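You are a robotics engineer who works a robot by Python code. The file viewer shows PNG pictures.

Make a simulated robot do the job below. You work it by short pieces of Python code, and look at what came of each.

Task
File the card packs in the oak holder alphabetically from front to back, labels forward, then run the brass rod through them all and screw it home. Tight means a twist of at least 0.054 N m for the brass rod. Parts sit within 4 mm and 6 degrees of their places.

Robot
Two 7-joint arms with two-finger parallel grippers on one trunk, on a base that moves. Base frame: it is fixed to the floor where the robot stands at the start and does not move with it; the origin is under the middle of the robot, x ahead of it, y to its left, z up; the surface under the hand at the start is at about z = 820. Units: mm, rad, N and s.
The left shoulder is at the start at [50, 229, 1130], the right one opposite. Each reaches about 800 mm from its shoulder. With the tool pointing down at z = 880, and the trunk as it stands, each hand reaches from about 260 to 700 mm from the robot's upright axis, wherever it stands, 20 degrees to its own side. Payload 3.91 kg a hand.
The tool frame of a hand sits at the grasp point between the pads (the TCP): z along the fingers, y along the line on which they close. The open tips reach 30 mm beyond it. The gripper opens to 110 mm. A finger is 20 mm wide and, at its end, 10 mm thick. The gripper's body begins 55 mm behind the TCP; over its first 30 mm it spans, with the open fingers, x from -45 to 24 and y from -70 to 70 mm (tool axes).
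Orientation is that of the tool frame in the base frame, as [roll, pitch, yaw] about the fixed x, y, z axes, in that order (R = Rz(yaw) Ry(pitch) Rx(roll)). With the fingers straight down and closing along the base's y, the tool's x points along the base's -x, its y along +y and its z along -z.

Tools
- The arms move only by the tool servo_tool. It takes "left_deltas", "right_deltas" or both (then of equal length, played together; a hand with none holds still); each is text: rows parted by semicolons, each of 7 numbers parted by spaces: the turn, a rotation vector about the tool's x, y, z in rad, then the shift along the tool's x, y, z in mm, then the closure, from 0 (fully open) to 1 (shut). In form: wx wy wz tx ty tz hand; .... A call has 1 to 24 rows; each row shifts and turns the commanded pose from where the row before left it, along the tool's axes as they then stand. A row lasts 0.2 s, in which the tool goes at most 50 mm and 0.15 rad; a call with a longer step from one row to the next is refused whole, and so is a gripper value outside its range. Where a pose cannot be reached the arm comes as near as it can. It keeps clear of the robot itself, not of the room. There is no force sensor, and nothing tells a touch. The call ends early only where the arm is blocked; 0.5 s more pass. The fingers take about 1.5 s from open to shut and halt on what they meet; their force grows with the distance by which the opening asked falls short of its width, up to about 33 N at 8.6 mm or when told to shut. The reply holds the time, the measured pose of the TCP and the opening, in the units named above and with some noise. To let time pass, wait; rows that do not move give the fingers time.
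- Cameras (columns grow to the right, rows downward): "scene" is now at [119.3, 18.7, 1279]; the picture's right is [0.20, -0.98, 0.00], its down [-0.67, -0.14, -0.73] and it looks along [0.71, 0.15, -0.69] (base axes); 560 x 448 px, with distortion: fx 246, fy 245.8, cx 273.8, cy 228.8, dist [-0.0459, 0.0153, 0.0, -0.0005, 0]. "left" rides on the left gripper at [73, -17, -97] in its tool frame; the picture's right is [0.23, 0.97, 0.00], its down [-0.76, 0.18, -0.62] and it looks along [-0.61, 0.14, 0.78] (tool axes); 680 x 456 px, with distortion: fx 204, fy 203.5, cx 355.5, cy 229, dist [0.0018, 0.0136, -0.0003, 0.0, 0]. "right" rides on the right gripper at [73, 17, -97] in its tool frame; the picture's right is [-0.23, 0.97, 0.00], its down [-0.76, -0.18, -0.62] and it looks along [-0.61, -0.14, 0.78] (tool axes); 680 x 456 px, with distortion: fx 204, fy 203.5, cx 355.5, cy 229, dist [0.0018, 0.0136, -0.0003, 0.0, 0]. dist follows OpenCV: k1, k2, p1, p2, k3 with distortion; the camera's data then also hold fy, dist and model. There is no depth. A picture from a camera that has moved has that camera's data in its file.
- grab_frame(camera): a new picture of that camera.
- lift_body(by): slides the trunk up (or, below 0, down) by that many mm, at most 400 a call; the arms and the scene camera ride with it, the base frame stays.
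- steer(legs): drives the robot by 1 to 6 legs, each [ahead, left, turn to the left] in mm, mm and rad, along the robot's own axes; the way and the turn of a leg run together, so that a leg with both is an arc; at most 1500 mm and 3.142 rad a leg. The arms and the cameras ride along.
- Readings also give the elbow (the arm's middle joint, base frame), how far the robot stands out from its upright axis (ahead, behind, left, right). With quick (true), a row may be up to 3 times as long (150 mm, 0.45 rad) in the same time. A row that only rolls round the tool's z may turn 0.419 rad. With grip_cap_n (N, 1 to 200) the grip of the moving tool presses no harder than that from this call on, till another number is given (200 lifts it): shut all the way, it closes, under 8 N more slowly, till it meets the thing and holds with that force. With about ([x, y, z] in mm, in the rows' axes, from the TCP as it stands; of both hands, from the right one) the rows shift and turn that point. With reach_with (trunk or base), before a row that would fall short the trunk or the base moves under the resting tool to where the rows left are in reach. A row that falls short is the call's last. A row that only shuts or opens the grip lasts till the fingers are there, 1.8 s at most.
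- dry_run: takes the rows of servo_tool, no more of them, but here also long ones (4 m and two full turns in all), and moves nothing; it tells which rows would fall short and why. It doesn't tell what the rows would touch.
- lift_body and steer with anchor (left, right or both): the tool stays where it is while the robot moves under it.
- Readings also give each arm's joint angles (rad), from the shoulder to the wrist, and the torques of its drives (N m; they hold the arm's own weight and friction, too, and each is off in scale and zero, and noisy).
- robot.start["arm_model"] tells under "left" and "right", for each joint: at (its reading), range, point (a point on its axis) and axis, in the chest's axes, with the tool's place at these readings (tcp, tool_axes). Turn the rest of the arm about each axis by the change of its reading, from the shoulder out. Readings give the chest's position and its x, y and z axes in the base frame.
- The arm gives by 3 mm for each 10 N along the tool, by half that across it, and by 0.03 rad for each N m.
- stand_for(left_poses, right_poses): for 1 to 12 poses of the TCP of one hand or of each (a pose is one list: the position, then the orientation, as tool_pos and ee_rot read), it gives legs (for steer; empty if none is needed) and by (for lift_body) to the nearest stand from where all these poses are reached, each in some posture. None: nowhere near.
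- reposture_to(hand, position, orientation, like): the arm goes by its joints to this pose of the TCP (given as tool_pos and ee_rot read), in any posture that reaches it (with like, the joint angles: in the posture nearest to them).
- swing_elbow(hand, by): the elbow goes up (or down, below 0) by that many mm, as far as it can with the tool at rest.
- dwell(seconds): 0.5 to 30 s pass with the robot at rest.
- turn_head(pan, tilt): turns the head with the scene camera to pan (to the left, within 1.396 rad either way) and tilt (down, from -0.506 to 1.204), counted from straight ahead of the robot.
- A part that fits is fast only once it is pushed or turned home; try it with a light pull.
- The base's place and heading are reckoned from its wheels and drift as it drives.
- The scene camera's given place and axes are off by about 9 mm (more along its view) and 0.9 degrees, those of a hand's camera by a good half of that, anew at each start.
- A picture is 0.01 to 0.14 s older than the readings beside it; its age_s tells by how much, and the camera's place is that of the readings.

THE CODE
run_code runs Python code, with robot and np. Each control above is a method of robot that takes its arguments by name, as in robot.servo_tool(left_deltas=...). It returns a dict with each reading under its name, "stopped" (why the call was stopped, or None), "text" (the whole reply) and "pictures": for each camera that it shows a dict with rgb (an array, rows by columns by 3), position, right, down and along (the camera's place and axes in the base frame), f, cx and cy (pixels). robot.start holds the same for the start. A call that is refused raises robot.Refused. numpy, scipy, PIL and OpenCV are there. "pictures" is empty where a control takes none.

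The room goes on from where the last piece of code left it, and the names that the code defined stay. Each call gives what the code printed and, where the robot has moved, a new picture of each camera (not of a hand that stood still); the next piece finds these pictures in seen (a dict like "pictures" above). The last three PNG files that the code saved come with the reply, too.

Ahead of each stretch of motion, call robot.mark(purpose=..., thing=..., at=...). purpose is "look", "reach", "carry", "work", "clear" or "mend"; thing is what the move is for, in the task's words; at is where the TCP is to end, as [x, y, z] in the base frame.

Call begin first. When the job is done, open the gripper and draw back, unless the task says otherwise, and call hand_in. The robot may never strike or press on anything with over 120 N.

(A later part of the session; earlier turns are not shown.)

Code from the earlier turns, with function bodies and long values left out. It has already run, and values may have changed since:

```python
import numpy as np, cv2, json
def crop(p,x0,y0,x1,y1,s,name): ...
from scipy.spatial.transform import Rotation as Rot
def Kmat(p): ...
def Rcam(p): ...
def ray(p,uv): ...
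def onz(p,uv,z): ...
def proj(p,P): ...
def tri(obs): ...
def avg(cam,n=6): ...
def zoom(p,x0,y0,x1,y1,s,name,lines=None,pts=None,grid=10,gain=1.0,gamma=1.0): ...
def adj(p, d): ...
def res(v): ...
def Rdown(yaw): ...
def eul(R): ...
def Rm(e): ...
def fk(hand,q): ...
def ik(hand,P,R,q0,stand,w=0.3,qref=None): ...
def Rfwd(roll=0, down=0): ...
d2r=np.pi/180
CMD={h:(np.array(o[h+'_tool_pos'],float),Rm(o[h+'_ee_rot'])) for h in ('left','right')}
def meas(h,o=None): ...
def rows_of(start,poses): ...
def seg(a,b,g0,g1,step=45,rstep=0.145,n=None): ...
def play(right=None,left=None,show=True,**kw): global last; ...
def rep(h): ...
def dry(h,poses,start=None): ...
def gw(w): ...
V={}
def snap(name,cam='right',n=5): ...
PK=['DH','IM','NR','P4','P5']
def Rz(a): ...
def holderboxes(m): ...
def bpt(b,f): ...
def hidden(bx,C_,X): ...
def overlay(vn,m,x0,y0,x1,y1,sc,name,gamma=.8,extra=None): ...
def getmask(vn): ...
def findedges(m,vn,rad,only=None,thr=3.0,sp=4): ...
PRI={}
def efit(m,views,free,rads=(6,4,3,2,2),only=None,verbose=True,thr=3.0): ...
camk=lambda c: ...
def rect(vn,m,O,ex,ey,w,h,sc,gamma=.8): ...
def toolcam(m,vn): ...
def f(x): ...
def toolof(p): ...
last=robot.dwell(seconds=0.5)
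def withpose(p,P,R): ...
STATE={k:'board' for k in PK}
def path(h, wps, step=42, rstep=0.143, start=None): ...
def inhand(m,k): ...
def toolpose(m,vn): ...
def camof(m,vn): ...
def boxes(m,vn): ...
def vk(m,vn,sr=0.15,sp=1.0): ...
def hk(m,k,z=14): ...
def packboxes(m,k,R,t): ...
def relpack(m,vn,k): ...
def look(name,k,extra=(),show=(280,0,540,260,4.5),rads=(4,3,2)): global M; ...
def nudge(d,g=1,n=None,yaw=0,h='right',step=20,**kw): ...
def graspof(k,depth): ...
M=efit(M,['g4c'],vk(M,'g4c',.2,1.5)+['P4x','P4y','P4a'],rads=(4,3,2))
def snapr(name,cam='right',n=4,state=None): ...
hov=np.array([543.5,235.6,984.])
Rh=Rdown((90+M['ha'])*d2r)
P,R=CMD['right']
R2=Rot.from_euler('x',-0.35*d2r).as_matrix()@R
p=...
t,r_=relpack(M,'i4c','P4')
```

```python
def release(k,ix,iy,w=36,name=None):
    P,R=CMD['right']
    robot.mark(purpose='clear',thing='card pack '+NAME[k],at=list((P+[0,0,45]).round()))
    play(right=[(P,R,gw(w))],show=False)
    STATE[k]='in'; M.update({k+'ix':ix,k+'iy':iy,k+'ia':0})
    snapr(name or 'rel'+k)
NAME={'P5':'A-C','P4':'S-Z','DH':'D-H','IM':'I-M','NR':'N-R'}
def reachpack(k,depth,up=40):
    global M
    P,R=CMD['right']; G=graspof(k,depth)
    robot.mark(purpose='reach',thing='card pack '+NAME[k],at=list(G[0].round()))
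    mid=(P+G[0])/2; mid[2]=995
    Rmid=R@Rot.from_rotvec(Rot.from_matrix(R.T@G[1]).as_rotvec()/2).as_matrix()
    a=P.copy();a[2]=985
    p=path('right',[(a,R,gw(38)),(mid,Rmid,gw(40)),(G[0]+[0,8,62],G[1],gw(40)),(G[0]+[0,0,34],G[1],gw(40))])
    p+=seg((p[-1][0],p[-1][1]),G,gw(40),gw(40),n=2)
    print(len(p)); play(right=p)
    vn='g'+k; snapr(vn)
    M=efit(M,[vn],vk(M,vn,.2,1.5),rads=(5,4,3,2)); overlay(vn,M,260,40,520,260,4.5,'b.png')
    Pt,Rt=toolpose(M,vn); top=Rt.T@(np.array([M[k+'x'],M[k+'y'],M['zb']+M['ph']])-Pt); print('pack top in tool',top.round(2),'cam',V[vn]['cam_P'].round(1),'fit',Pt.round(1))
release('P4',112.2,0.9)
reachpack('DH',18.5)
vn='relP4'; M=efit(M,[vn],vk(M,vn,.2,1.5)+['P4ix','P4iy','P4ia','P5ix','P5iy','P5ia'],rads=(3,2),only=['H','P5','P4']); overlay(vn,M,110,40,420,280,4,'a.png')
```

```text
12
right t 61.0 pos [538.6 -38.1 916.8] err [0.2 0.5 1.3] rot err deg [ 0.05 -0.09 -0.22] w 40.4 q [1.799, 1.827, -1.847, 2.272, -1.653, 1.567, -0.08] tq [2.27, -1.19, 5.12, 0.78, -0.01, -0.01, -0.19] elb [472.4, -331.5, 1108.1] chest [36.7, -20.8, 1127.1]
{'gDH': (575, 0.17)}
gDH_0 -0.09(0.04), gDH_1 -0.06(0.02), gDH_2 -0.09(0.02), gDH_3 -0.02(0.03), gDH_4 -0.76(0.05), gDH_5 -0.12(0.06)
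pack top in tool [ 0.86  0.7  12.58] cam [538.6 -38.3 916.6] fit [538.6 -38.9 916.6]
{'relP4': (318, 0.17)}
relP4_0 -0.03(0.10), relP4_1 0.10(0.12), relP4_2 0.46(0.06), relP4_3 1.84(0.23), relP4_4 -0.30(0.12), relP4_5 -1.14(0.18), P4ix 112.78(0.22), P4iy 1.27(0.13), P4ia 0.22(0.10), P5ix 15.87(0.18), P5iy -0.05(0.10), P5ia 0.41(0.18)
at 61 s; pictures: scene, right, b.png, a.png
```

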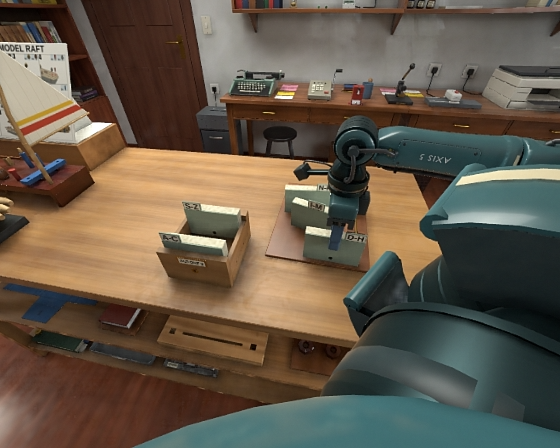

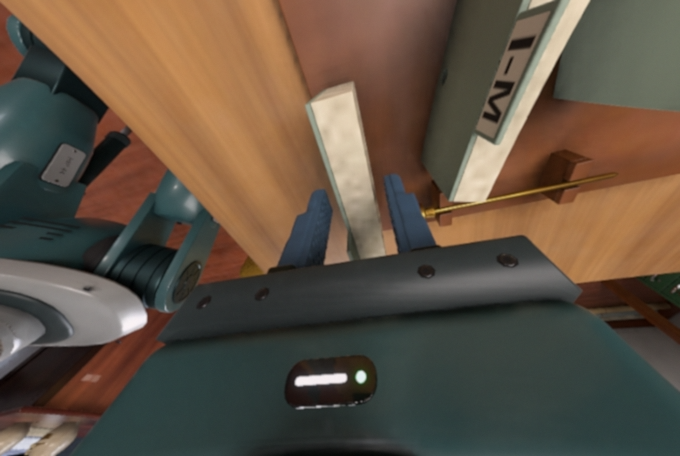

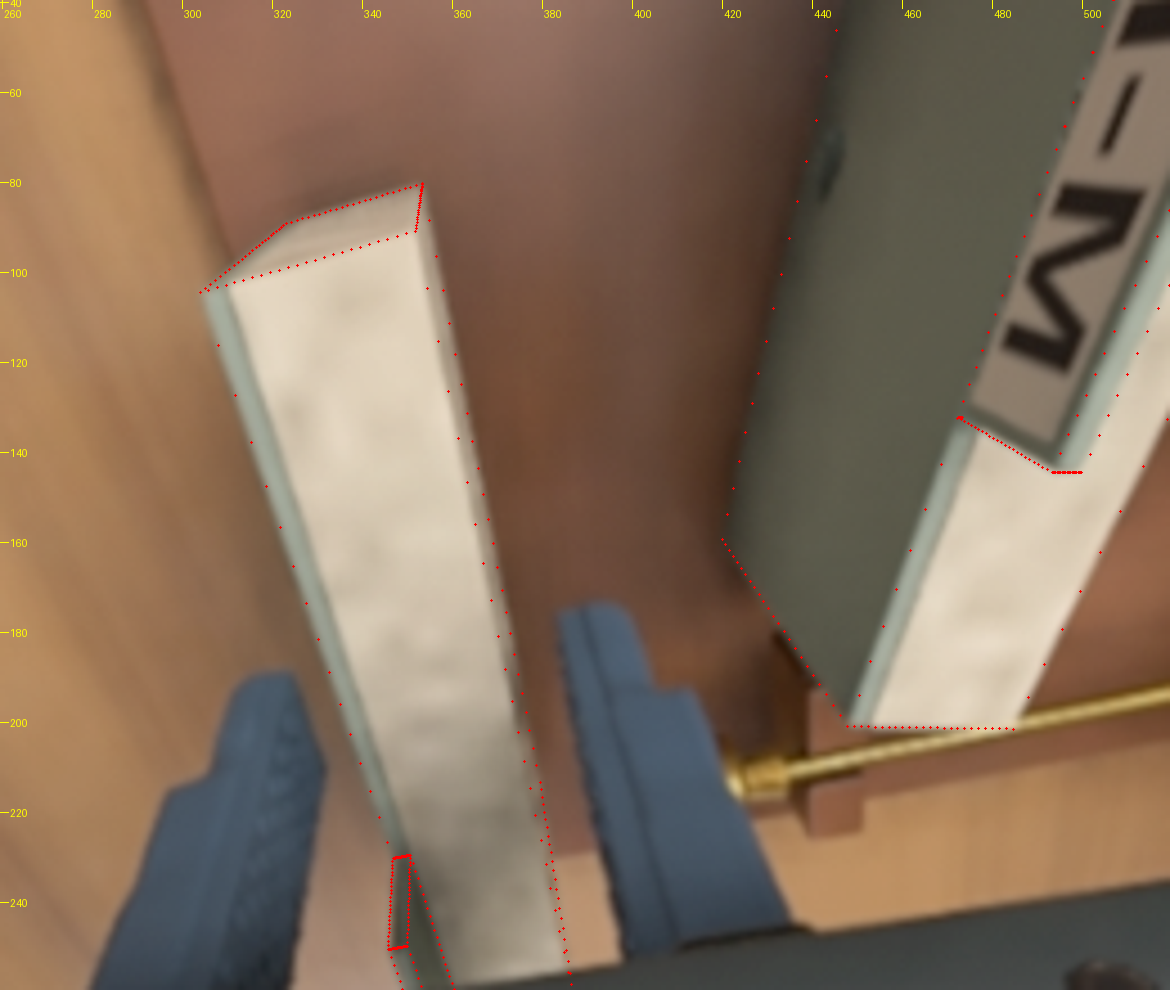

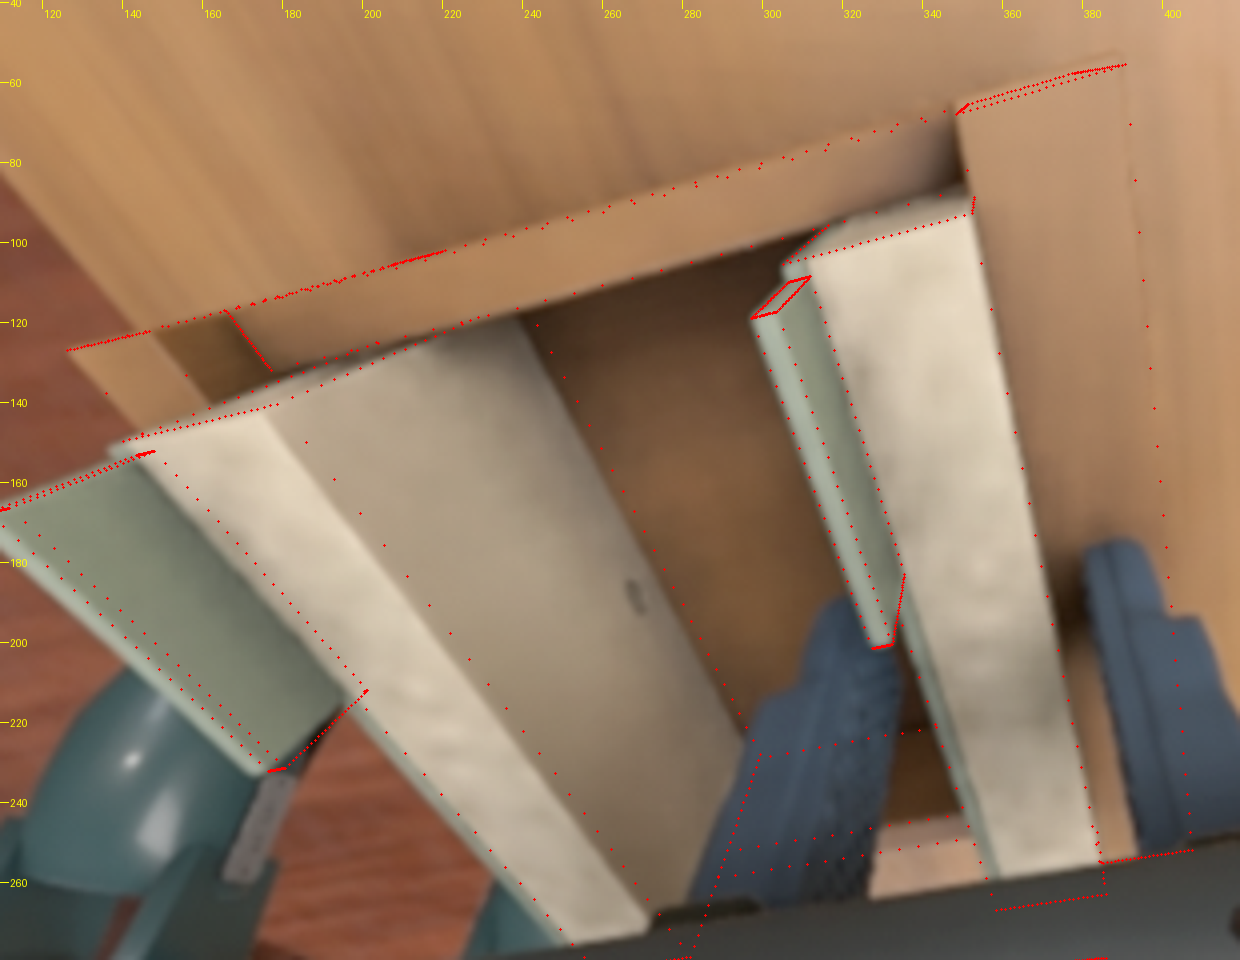

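```python
M.update(P5ix=12.3,P5iy=-0.1,P5ia=0,P4ix=112.3,P4iy=1.0,P4ia=0)
def slotxy(ix,iy=0):
    return (np.array([M['hx'],M['hy'],0])+Rz(M['ha']*d2r)@[-M['L']/2+M['tf']+ix,iy,0])[:2]
def gripcarry(k,ix,zhov,pre=(0,0,0),ztr=1030):
    P,R=CMD['right']; P=P+np.array(pre,float)
    xy=slotxy(ix)+[-2,-0.8]; hov=np.r_[xy,zhov]; Rh=Rot.from_euler('x',-0.2*d2r).as_matrix()@Rdown((90+M['ha'])*d2r)
    robot.mark(purpose='carry',thing='card pack '+NAME[k],at=list(np.r_[xy,956].round()))
    play(right=([(P,R,gw(33))] if np.any(pre) else [])+[(P,R,1.0)],show=False); print('width',last['right_width'])
    STATE[k]='hand'; snapr('c'+k)
    play(right=[(P+[0,0,z],R,1.0) for z in (3,10,24,46,74)],show=False); print('width',last['right_width'])
    if last['right_width']<20: print('LOST'); return False
    P1=CMD['right'][0]; a=P1+(hov-P1)*0.06; a[2]=ztr-8; mid=(P1+hov)/2; mid[0]=hov[0]+(P1[0]-hov[0])*0.35; mid[2]=ztr
    Rmid=R@Rot.from_rotvec(Rot.from_matrix(R.T@Rh).as_rotvec()*.7).as_matrix()
    p=path('right',[(a,R,1),(mid,Rmid,1),(np.r_[xy+[0,-12],max(zhov+20,ztr-6)],Rh,1),(hov+[0,0,14],Rh,1)],step=38)
    p+=seg((p[-1][0],Rh),(hov,Rh),1,1,n=2)
    play(right=p); return last['right_width']>20
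if gripcarry('DH',42,986,pre=(0.7,0.8,2)):
    look('iDHa','DH',extra=hk(M,'DH',14.6),show=(230,10,490,270,4.5))
```

```text
width 23.2
width 23.2
right t 66.0 pos [482.3 236.8 986.9] err [1.9 0.6 0.9] rot err deg [ 0.2   0.15 -0.43] w 23.2 q [1.81, 0.831, -1.73, 1.766, -1.407, 1.559, 0.33] tq [12.68, 0.02, 6.12, -0.59, -0.04, -0.06, -0.16] elb [557.2, -53.0, 1177.6] chest [37.5, -21.1, 1128.5]
{'iDHa': (568, 0.21)}
iDHa_0 -0.15(0.06), iDHa_1 -0.29(0.06), iDHa_2 0.13(0.04), iDHa_3 -0.07(0.10), iDHa_4 -0.40(0.13), iDHa_5 -0.28(0.10), DHhx -0.63(0.07), DHhy 0.01(0.09), DHhz 17.07(0.46), DHhr0 0.08(0.08), DHhr1 0.14(0.09), DHhr2 -0.11(0.09)
REL [42.03 -0.98 44.34] [ 0.01 -0.07 -0.22]
at 66 s; pictures: scene, right, b.png
```

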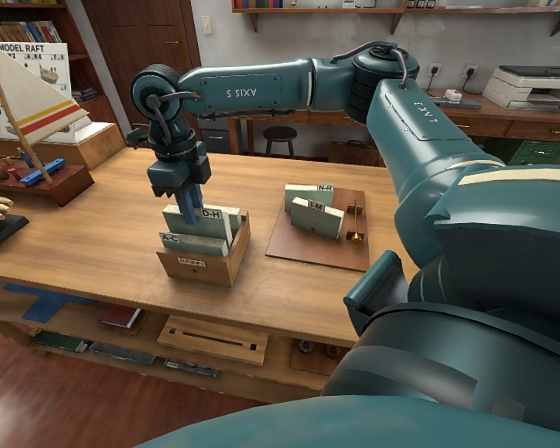

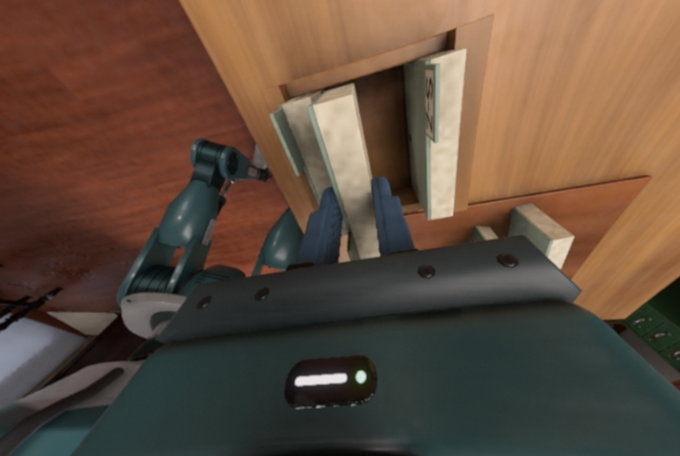

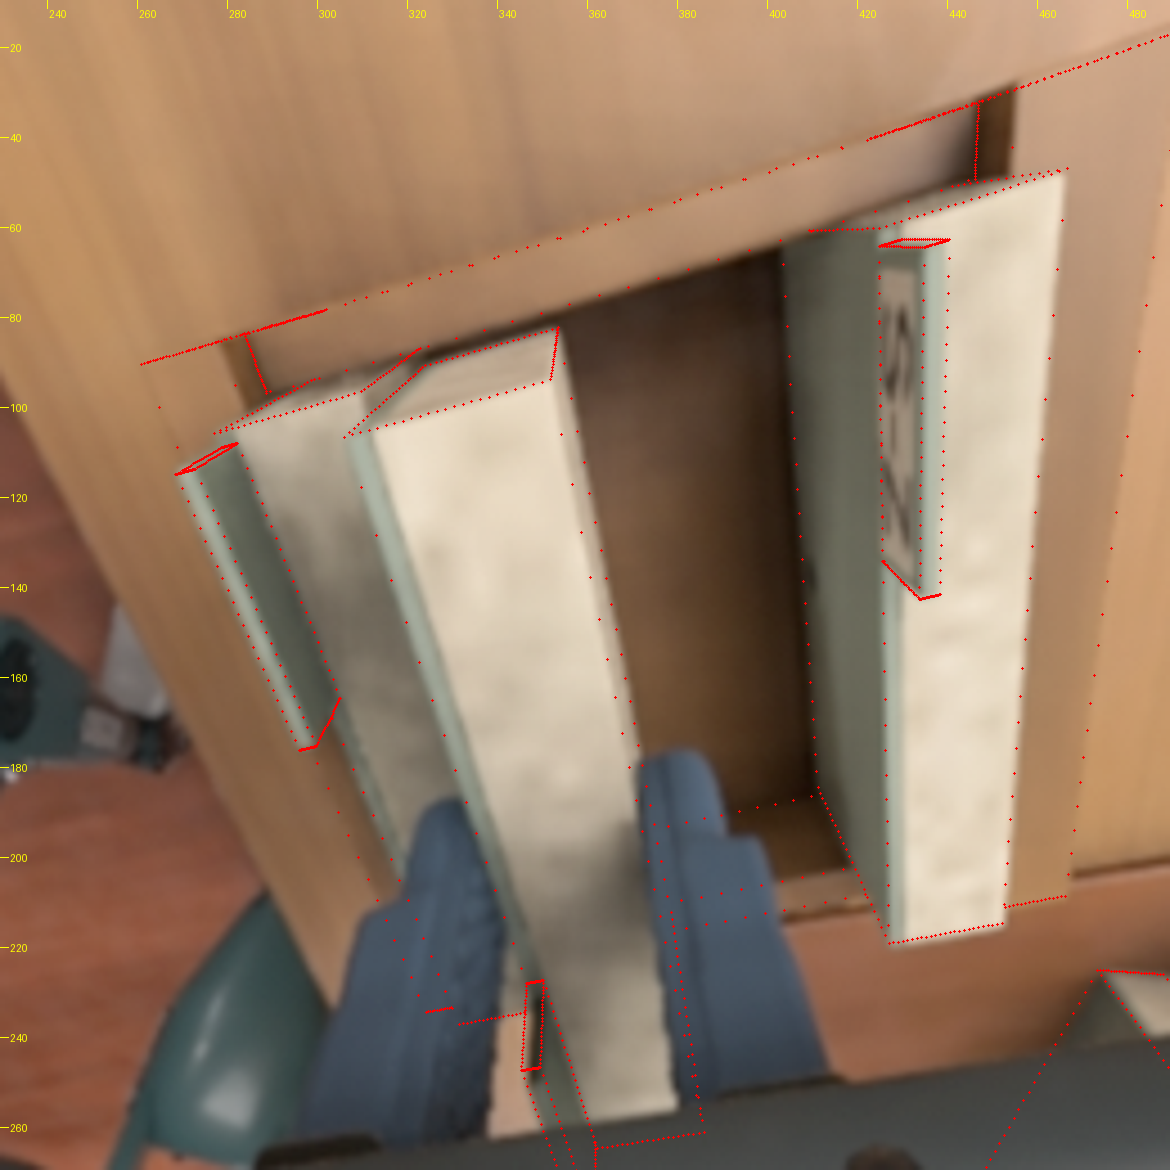

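```python
print(toolpose(M,'iDHa')[0])
P,R=CMD['right']; R2=Rz(0.2*d2r)@R
p=[(P+[-1.0,0.9,0],R2,1),(P+[-1.8,0.9,-3],R2,1),(P+[-2.4,0.9,-10],R2,1),(P+[-3.0,0.9,-20],R2,1),(P+[-4.2,0.9,-26],R2,1),(P+[-5.6,0.9,-28],R2,1)]
play(right=p)
look('iDHb','DH',show=(200,10,500,270,4))
print(toolpose(M,'iDHb')[0])
```

```text
[482.23560319 236.67612436 986.86816028]
right t 67.5 pos [476.5 237.5 956.9] err [ 1.7  0.4 -1.1] rot err deg [ 0.14  0.09 -0.23] w 23.2 q [1.756, 0.827, -1.751, 1.789, -1.456, 1.503, 0.347] tq [12.21, -0.34, 6.18, -0.6, 0.0, -0.09, -0.19] elb [558.8, -52.1, 1166.5] chest [37.5, -21.0, 1128.5]
{'iDHb': (605, 0.19)}
iDHb_0 0.14(0.05), iDHb_1 -0.25(0.05), iDHb_2 0.06(0.03), iDHb_3 -0.53(0.05), iDHb_4 -1.15(0.08), iDHb_5 -0.03(0.07)
REL [36.21 -0.81 14.46] [ 0.24 -0.08  0.18]
[476.40042303 236.53842128 956.99237577]
at 68 s; pictures: scene, right, b.png
```

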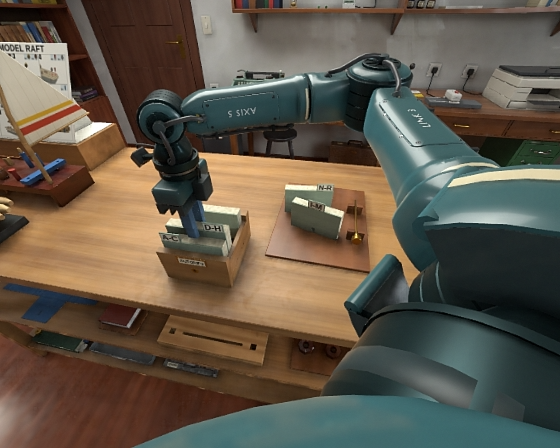

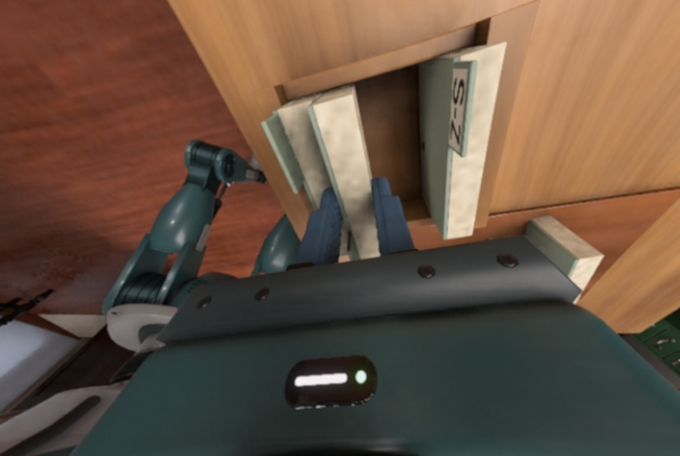

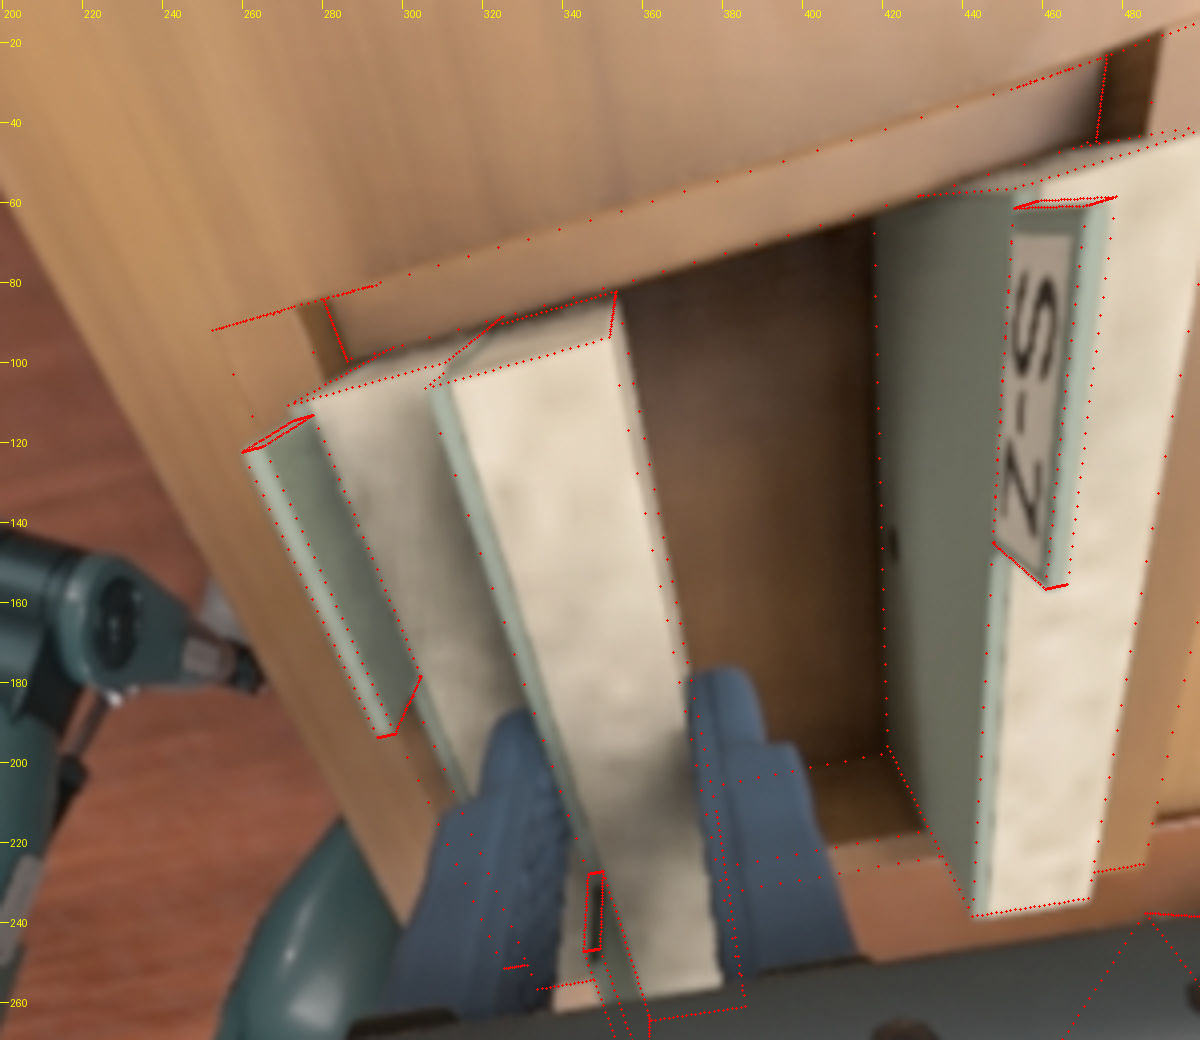

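```python
nudge([-0.3,0.9,0],n=1)
release('DH',36.3,0,w=34)
vn='relDH'; M=efit(M,[vn],vk(M,vn,.2,1.5),rads=(3,2),only=['H','P5','P4'])
M=efit(M,[vn],['DHix','DHiy','DHia'],rads=(3,2),only=['DH']); overlay(vn,M,200,10,500,270,4,'a.png')
```

```text
right t 68.0 pos [476.  238.7 957.8] err [ 1.5  0.7 -0.2] rot err deg [ 0.03  0.09 -0.23] w 23.2 q [1.756, 0.824, -1.749, 1.785, -1.456, 1.504, 0.346] tq [12.76, -0.48, 6.24, -0.75, 0.01, -0.03, -0.15] elb [557.6, -49.1, 1166.2] chest [37.5, -21.0, 1128.5]
{'relDH': (597, 0.23)}
relDH_0 0.25(0.04), relDH_1 -0.25(0.05), relDH_2 0.19(0.03), relDH_3 0.05(0.05), relDH_4 -1.51(0.06), relDH_5 -0.58(0.07)
{'relDH': (77, 0.26)}
DHix 36.67(0.06), DHiy 0.23(0.07), DHia 0.20(0.08)
at 69 s; pictures: scene, right, a.png
```

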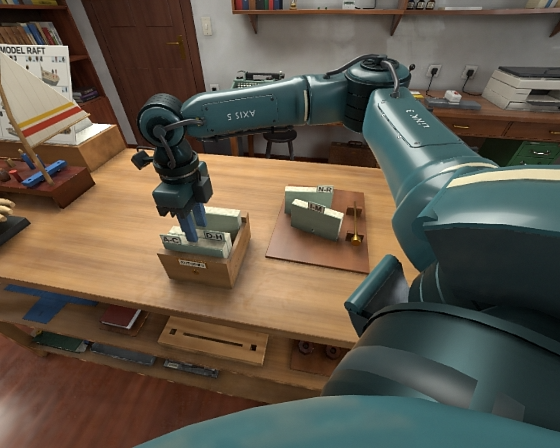

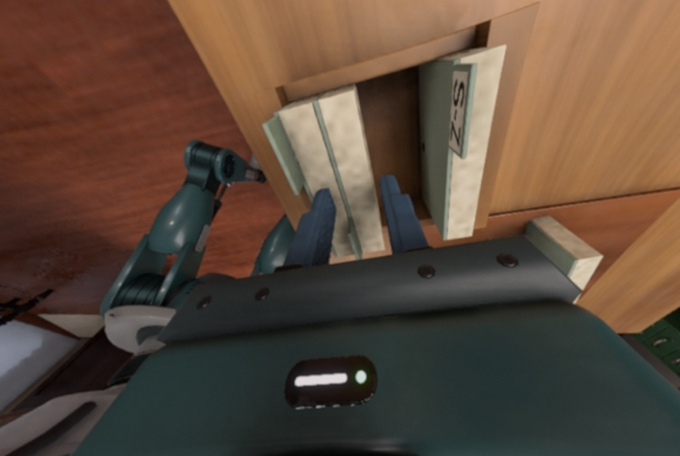

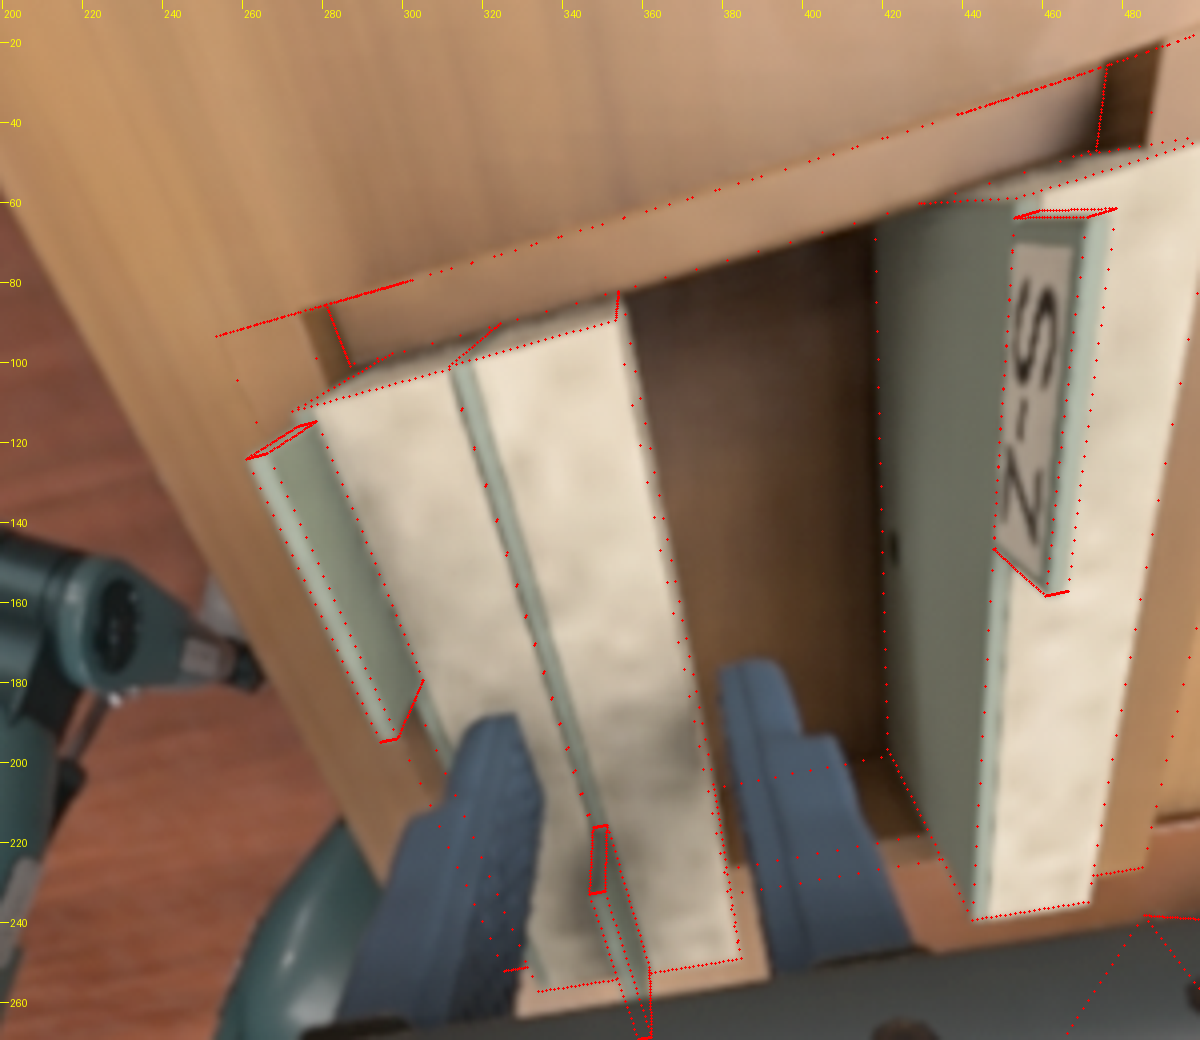

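```python
reachpack('NR',17.5)
```

```text
12
right t 71.5 pos [704.5  28.5 916.3] err [ 0.9 -0.3 -0.2] rot err deg [-0.18  0.07 -0.41] w 40.2 q [1.63, 1.401, -1.721, 1.511, -1.555, 1.485, -0.595] tq [7.75, 0.22, 5.83, 0.39, -0.04, -0.09, -0.11] elb [541.9, -222.9, 1131.1] chest [38.0, -20.4, 1133.1]
{'gNR': (243, 0.1)}
gNR_0 0.11(0.06), gNR_1 0.05(0.05), gNR_2 -0.05(0.04), gNR_3 0.51(0.05), gNR_4 -2.20(0.05), gNR_5 0.28(0.12)
pack top in tool [ 2.84  0.04 12.55] cam [703.9  29.2 916.3] fit [704.9  26.5 916.6]
at 72 s; pictures: scene, right, b.png
```

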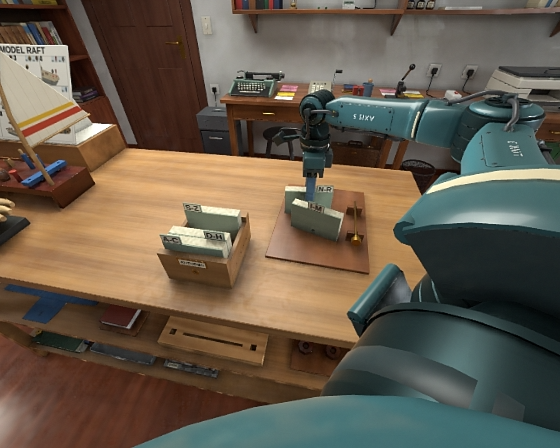

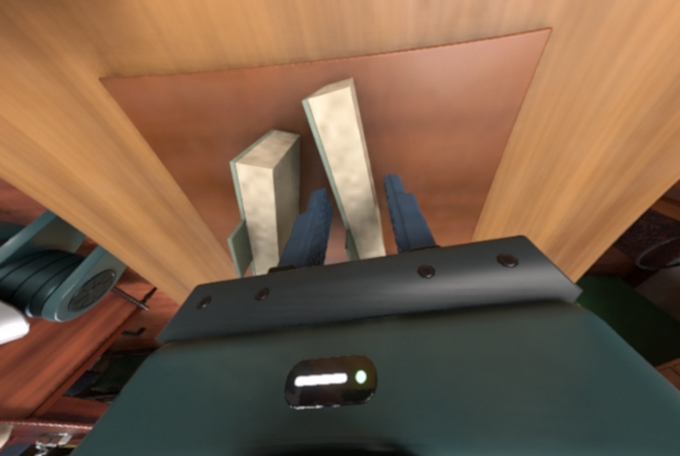

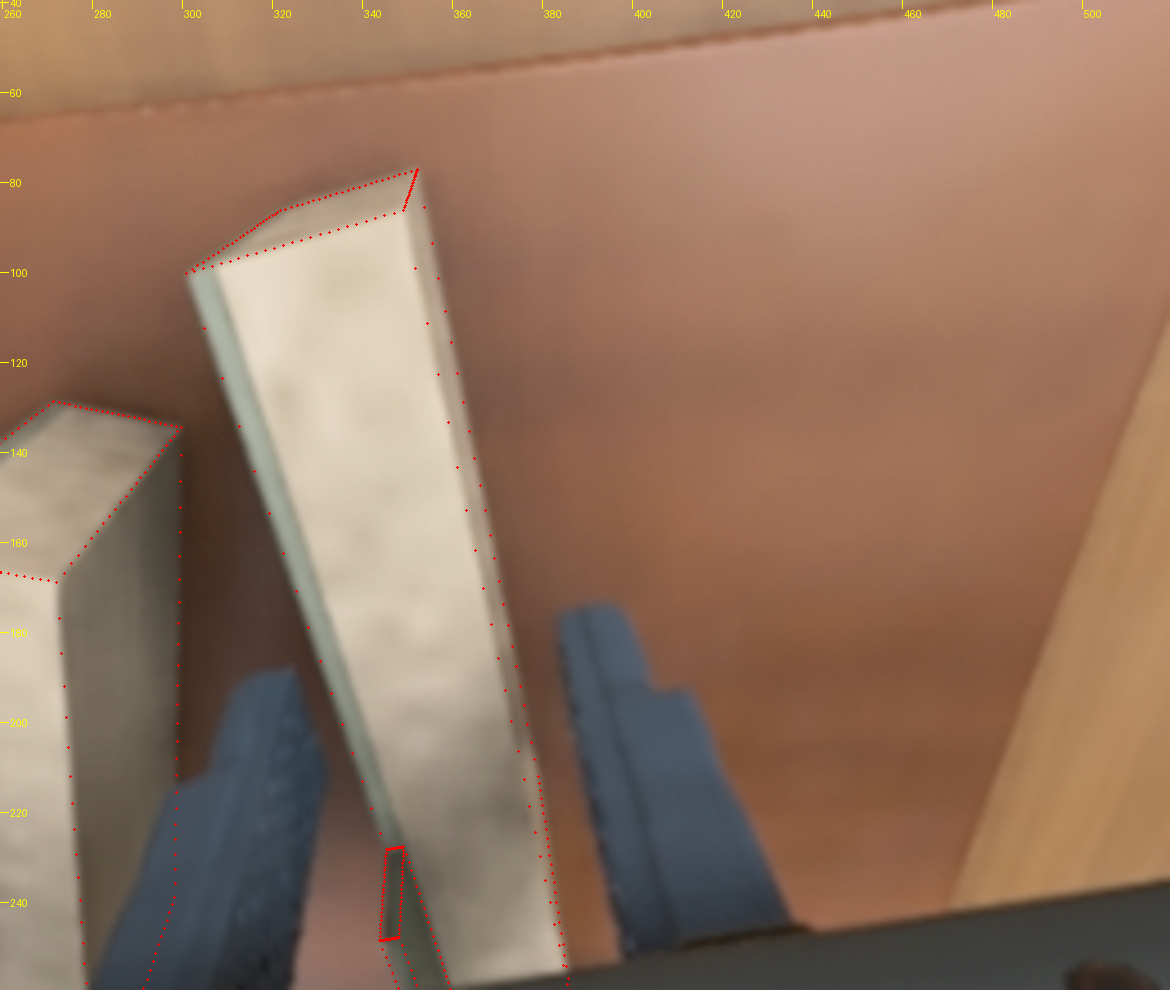

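```python
if gripcarry('NR',81.5,985,pre=(-0.2,2,1),ztr=1046):
    fr=hk(M,'NR',13.6); PRI['NRhz']=(13.6,0.7)
    look('iNRa','NR',extra=fr,show=(180,10,470,270,4.2))
    print(toolpose(M,'iNRa')[0])
```

```text
width 23.4
width 23.4
right t 76.4 pos [521.7 237.8 983.6] err [ 1.8  1.9 -1.4] rot err deg [-0.14 -0.03 -0.14] w 23.4 q [1.691, 0.857, -1.613, 1.658, -1.485, 1.62, 0.202] tq [13.02, -0.43, 6.27, -0.49, -0.06, -0.03, -0.13] elb [563.8, -59.2, 1161.0] chest [39.3, -20.6, 1134.4]
{'iNRa': (553, 0.24)}
iNRa_0 -0.23(0.06), iNRa_1 0.32(0.09), iNRa_2 0.27(0.04), iNRa_3 1.46(0.10), iNRa_4 -1.40(0.11), iNRa_5 -0.52(0.13), NRhx 0.21(0.06), NRhy 0.18(0.09), NRhz 15.22(0.41), NRhr0 0.19(0.08), NRhr1 0.28(0.09), NRhr2 -0.01(0.09)
REL [82.11 -0.44 42.71] [-0.31  0.51  0.15]
[523.04195264 236.62444026 983.38373008]
at 76 s; pictures: scene, right, b.png
```

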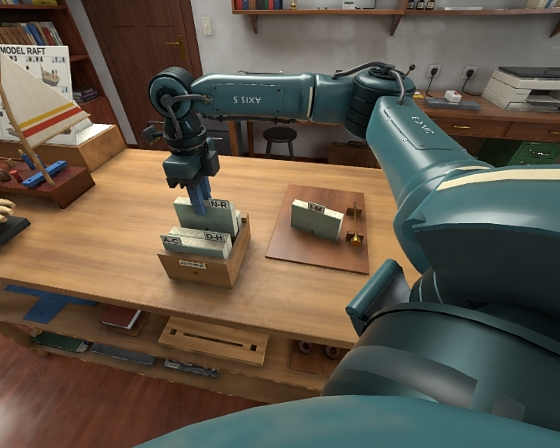

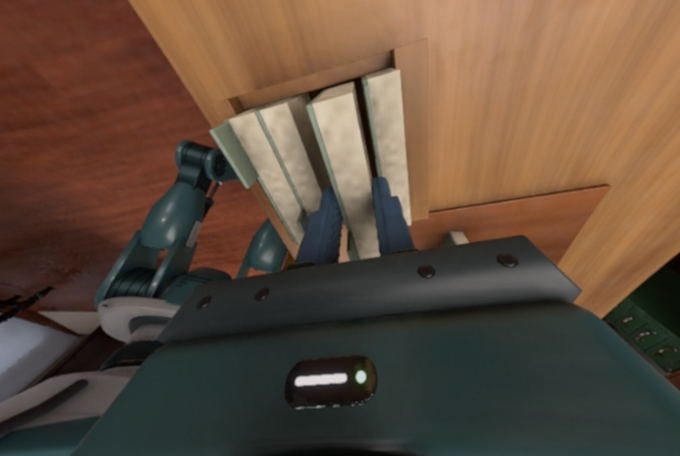

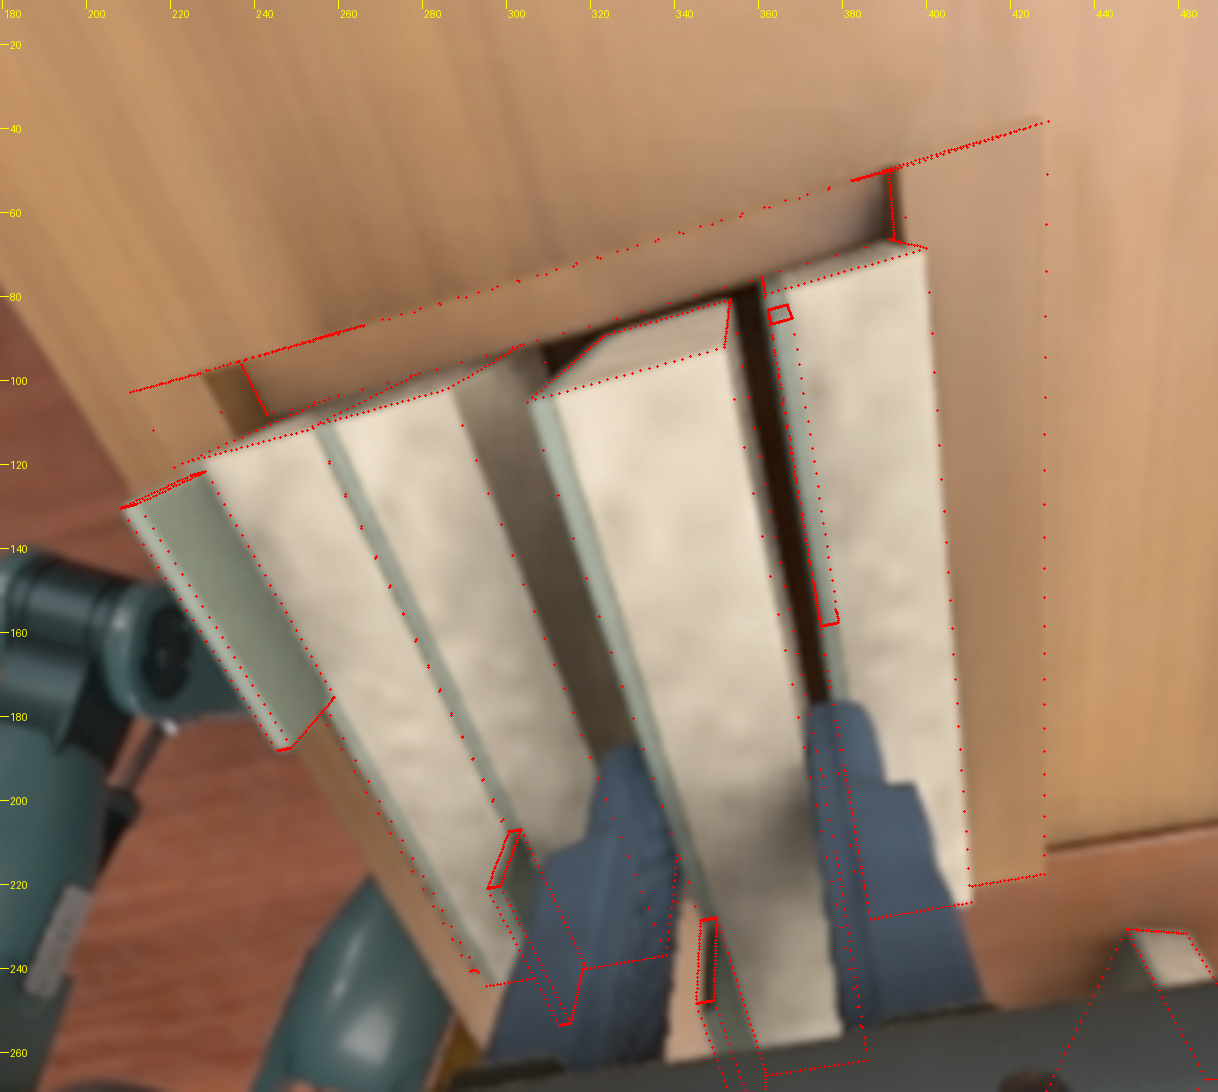

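```python
P,R=CMD['right']; R2=Rz(-0.1*d2r)@R
p=[(P+[0.8,0.5,-1],R2,1),(P+[1.5,0.5,-5],R2,1),(P+[2.2,0.5,-12],R2,1),(P+[3.0,0.5,-20],R2,1),(P+[4.6,0.5,-24.5],R2,1),(P+[6.3,0.5,-26],R2,1)]
play(right=p)
look('iNRb','NR',show=(160,10,460,270,4))
print(toolpose(M,'iNRb')[0])
```

```text
right t 77.9 pos [527.8 238.5 961. ] err [1.6 2.1 2. ] rot err deg [-0.14 -0.03  0.07] w 23.4 q [1.648, 0.864, -1.628, 1.649, -1.52, 1.574, 0.185] tq [12.43, 0.94, 6.07, 0.06, -0.1, -0.12, -0.09] elb [557.7, -62.0, 1153.6] chest [39.2, -20.6, 1134.4]
{'iNRb': (532, 0.3)}
iNRb_0 -0.17(0.05), iNRb_1 0.37(0.07), iNRb_2 0.16(0.04), iNRb_3 1.24(0.07), iNRb_4 -1.59(0.08), iNRb_5 -1.71(0.11)
REL [87.84 -0.19 18.34] [-0.25  0.56  0.12]
[528.85302614 236.73837945 959.01471783]
at 78 s; pictures: scene, right, b.png
```

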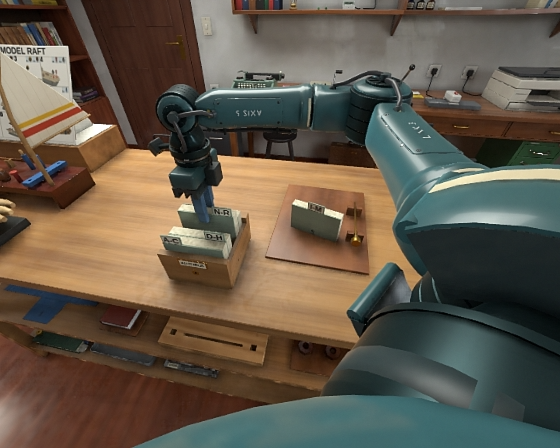

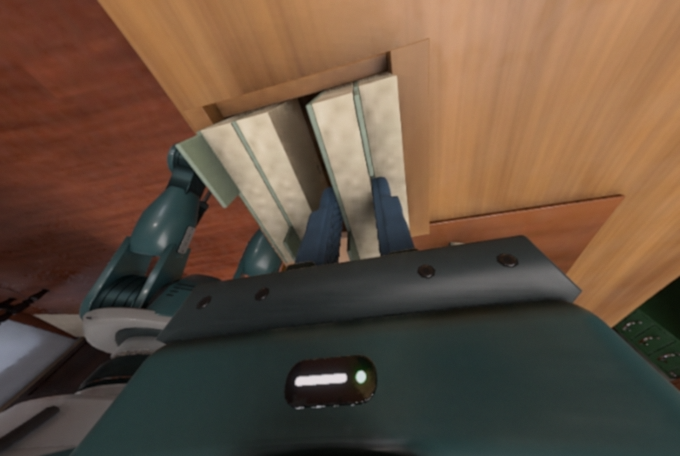

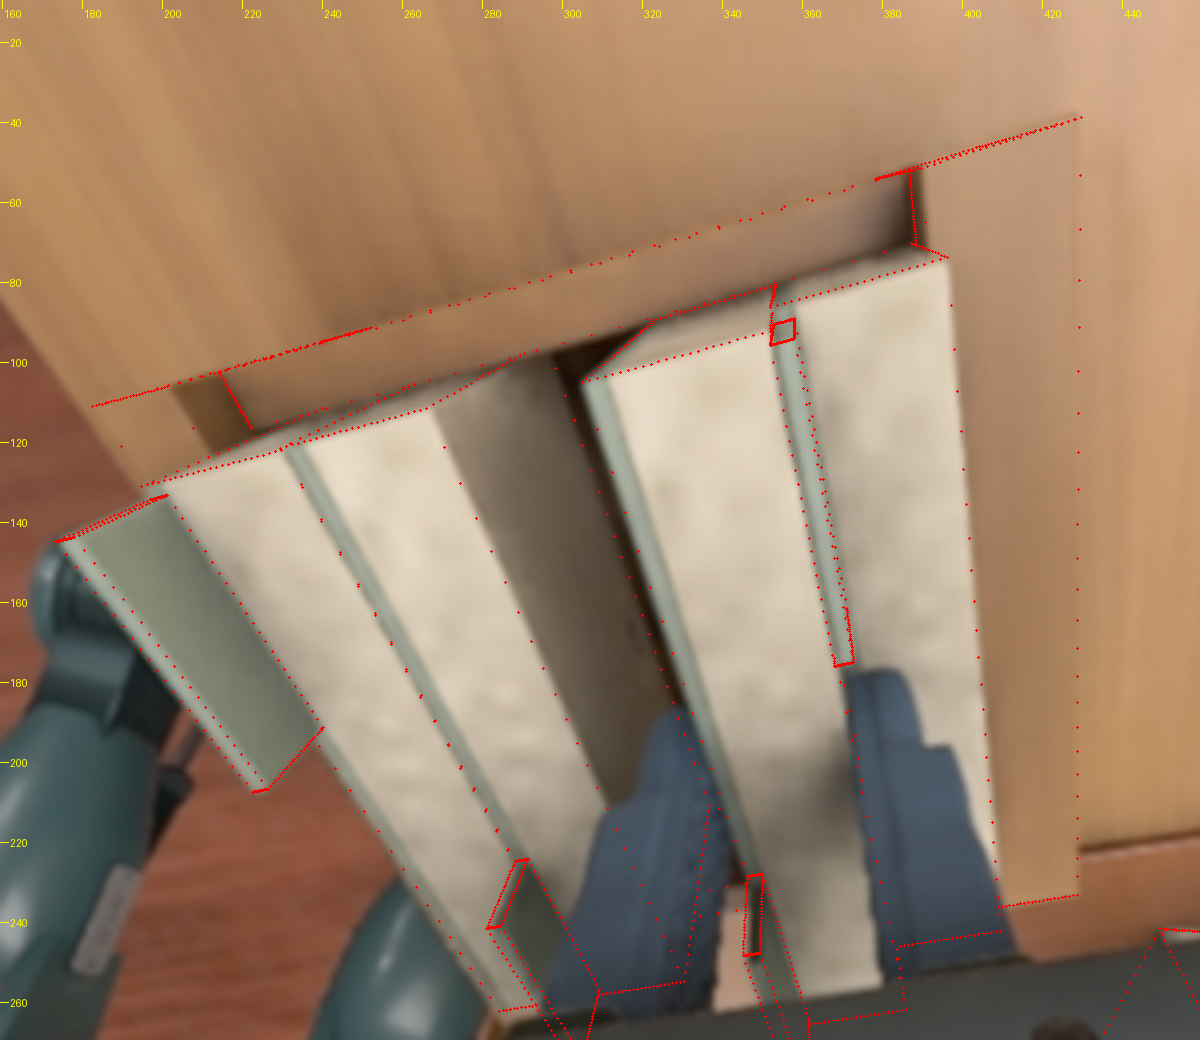

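```python
release('NR',88.2,0,w=34)
vn='relNR'; M=efit(M,[vn],vk(M,vn,.2,1.5),rads=(3,2),only=['H','P5','P4','DH'])
M=efit(M,[vn],['NRix','NRiy','NRia'],rads=(3,2),only=['NR']); overlay(vn,M,160,10,460,270,4,'a.png')
```

```text
{'relNR': (383, 0.33)}
relNR_0 0.33(0.14), relNR_1 -0.04(0.08), relNR_2 0.32(0.06), relNR_3 0.94(0.08), relNR_4 -0.41(0.19), relNR_5 -1.60(0.13)
{'relNR': (77, 0.15)}
NRix 88.21(0.05), NRiy 1.32(0.08), NRia 0.14(0.09)
at 79 s; pictures: scene, right, a.png
```

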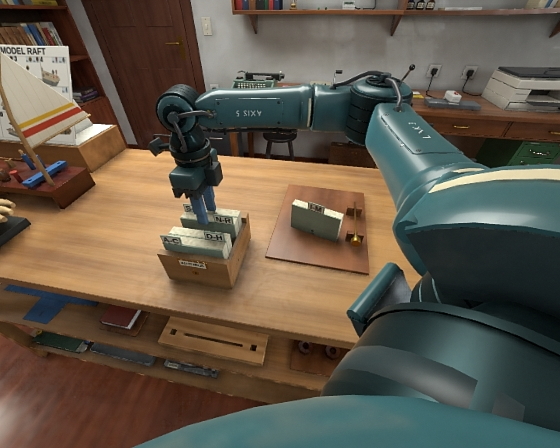

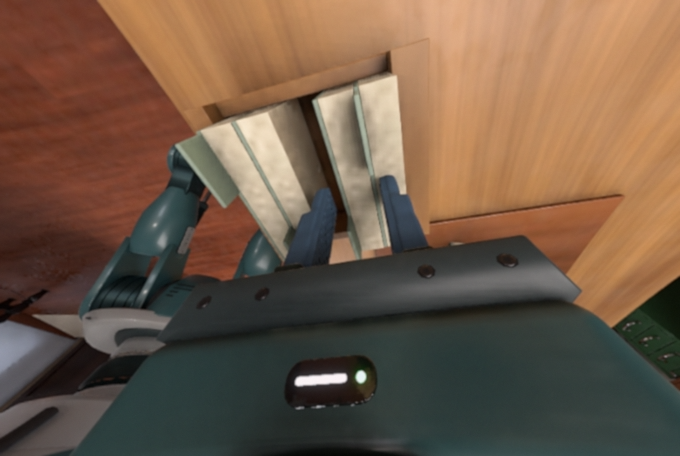

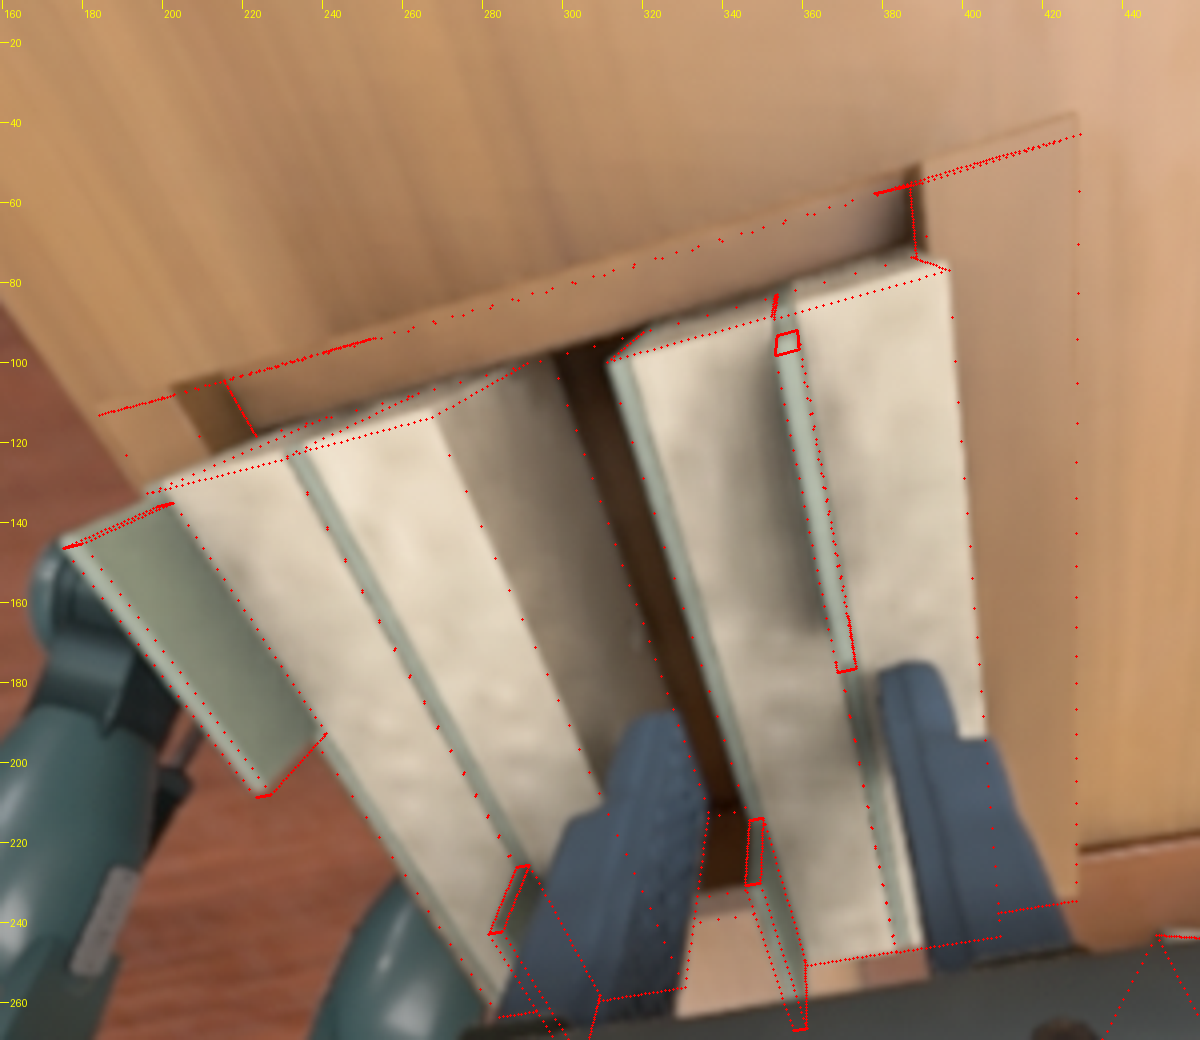

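```python
M['NRiy']=0.0
def inl(m,vn,only):
    e=findedges(m,vn,2,only); c=camof(m,vn); bx=boxes(m,vn)
    d=np.array([((proj(c,bpt(bx[x[0]],x[1]))[0]-x[2])*x[3]).sum() for x in e]); w=np.array([x[4] for x in e])
    return float((w*np.exp(-d**2/(2*.4**2))).sum())
def multifit(vn,extra=(),only=None,starts=((0.7,-1.4,-.3),(0,0,0),(1.8,-2.2,-1.2),(-.8,-1.8,1))):
    global M
    best=None
    for st in starts:
        m=dict(M); fr=vk(m,vn,.2,1.5)+list(extra); m.update({vn+'_%d'%i:0. for i in range(3)}); m.update({vn+'_%d'%(3+i):st[i] for i in range(3)})
        m=efit(m,[vn],fr,rads=(3,2,2),only=only,verbose=False); sc=inl(m,vn,only)
        if best is None or sc>best[0]: best=(sc,m)
        print('  start',st,round(sc,1),np.round([m[k] for k in fr],2))
    M=best[1]
def look(name,k,extra=(),show=(280,0,540,260,4.5)):
    snapr(name); multifit(name,extra,['H']+[x for x in PK if STATE[x] in('hand','in')])
    if show: overlay(name,M,*show,'b.png')
    if k:
        t,r_=relpack(M,name,k); print('REL',t.round(2),r_.round(2),'tool',toolpose(M,name)[0].round(1)); return t,r_
reachpack('IM',17)
```

```text
10
right t 81.0 pos [627.9   4.  917.3] err [0.7 1.  0.3] rot err deg [ 0.08 -0.12 -0.1 ] w 39.3 q [1.543, 1.59, -1.628, 1.888, -1.599, 1.485, 0.01] tq [4.89, 1.37, 5.6, 0.58, -0.04, -0.17, -0.23] elb [519.0, -275.2, 1131.7] chest [39.0, -20.7, 1134.4]
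{'gIM': (225, 0.12)}
gIM_0 0.13(0.06), gIM_1 -0.03(0.05), gIM_2 0.01(0.02), gIM_3 0.13(0.05), gIM_4 -0.94(0.06), gIM_5 0.78(0.21)
pack top in tool [ 0.45 -0.1  13.98] cam [628.3   3.7 917. ] fit [628.1   3.  918. ]
at 81 s; pictures: scene, right, b.png
```

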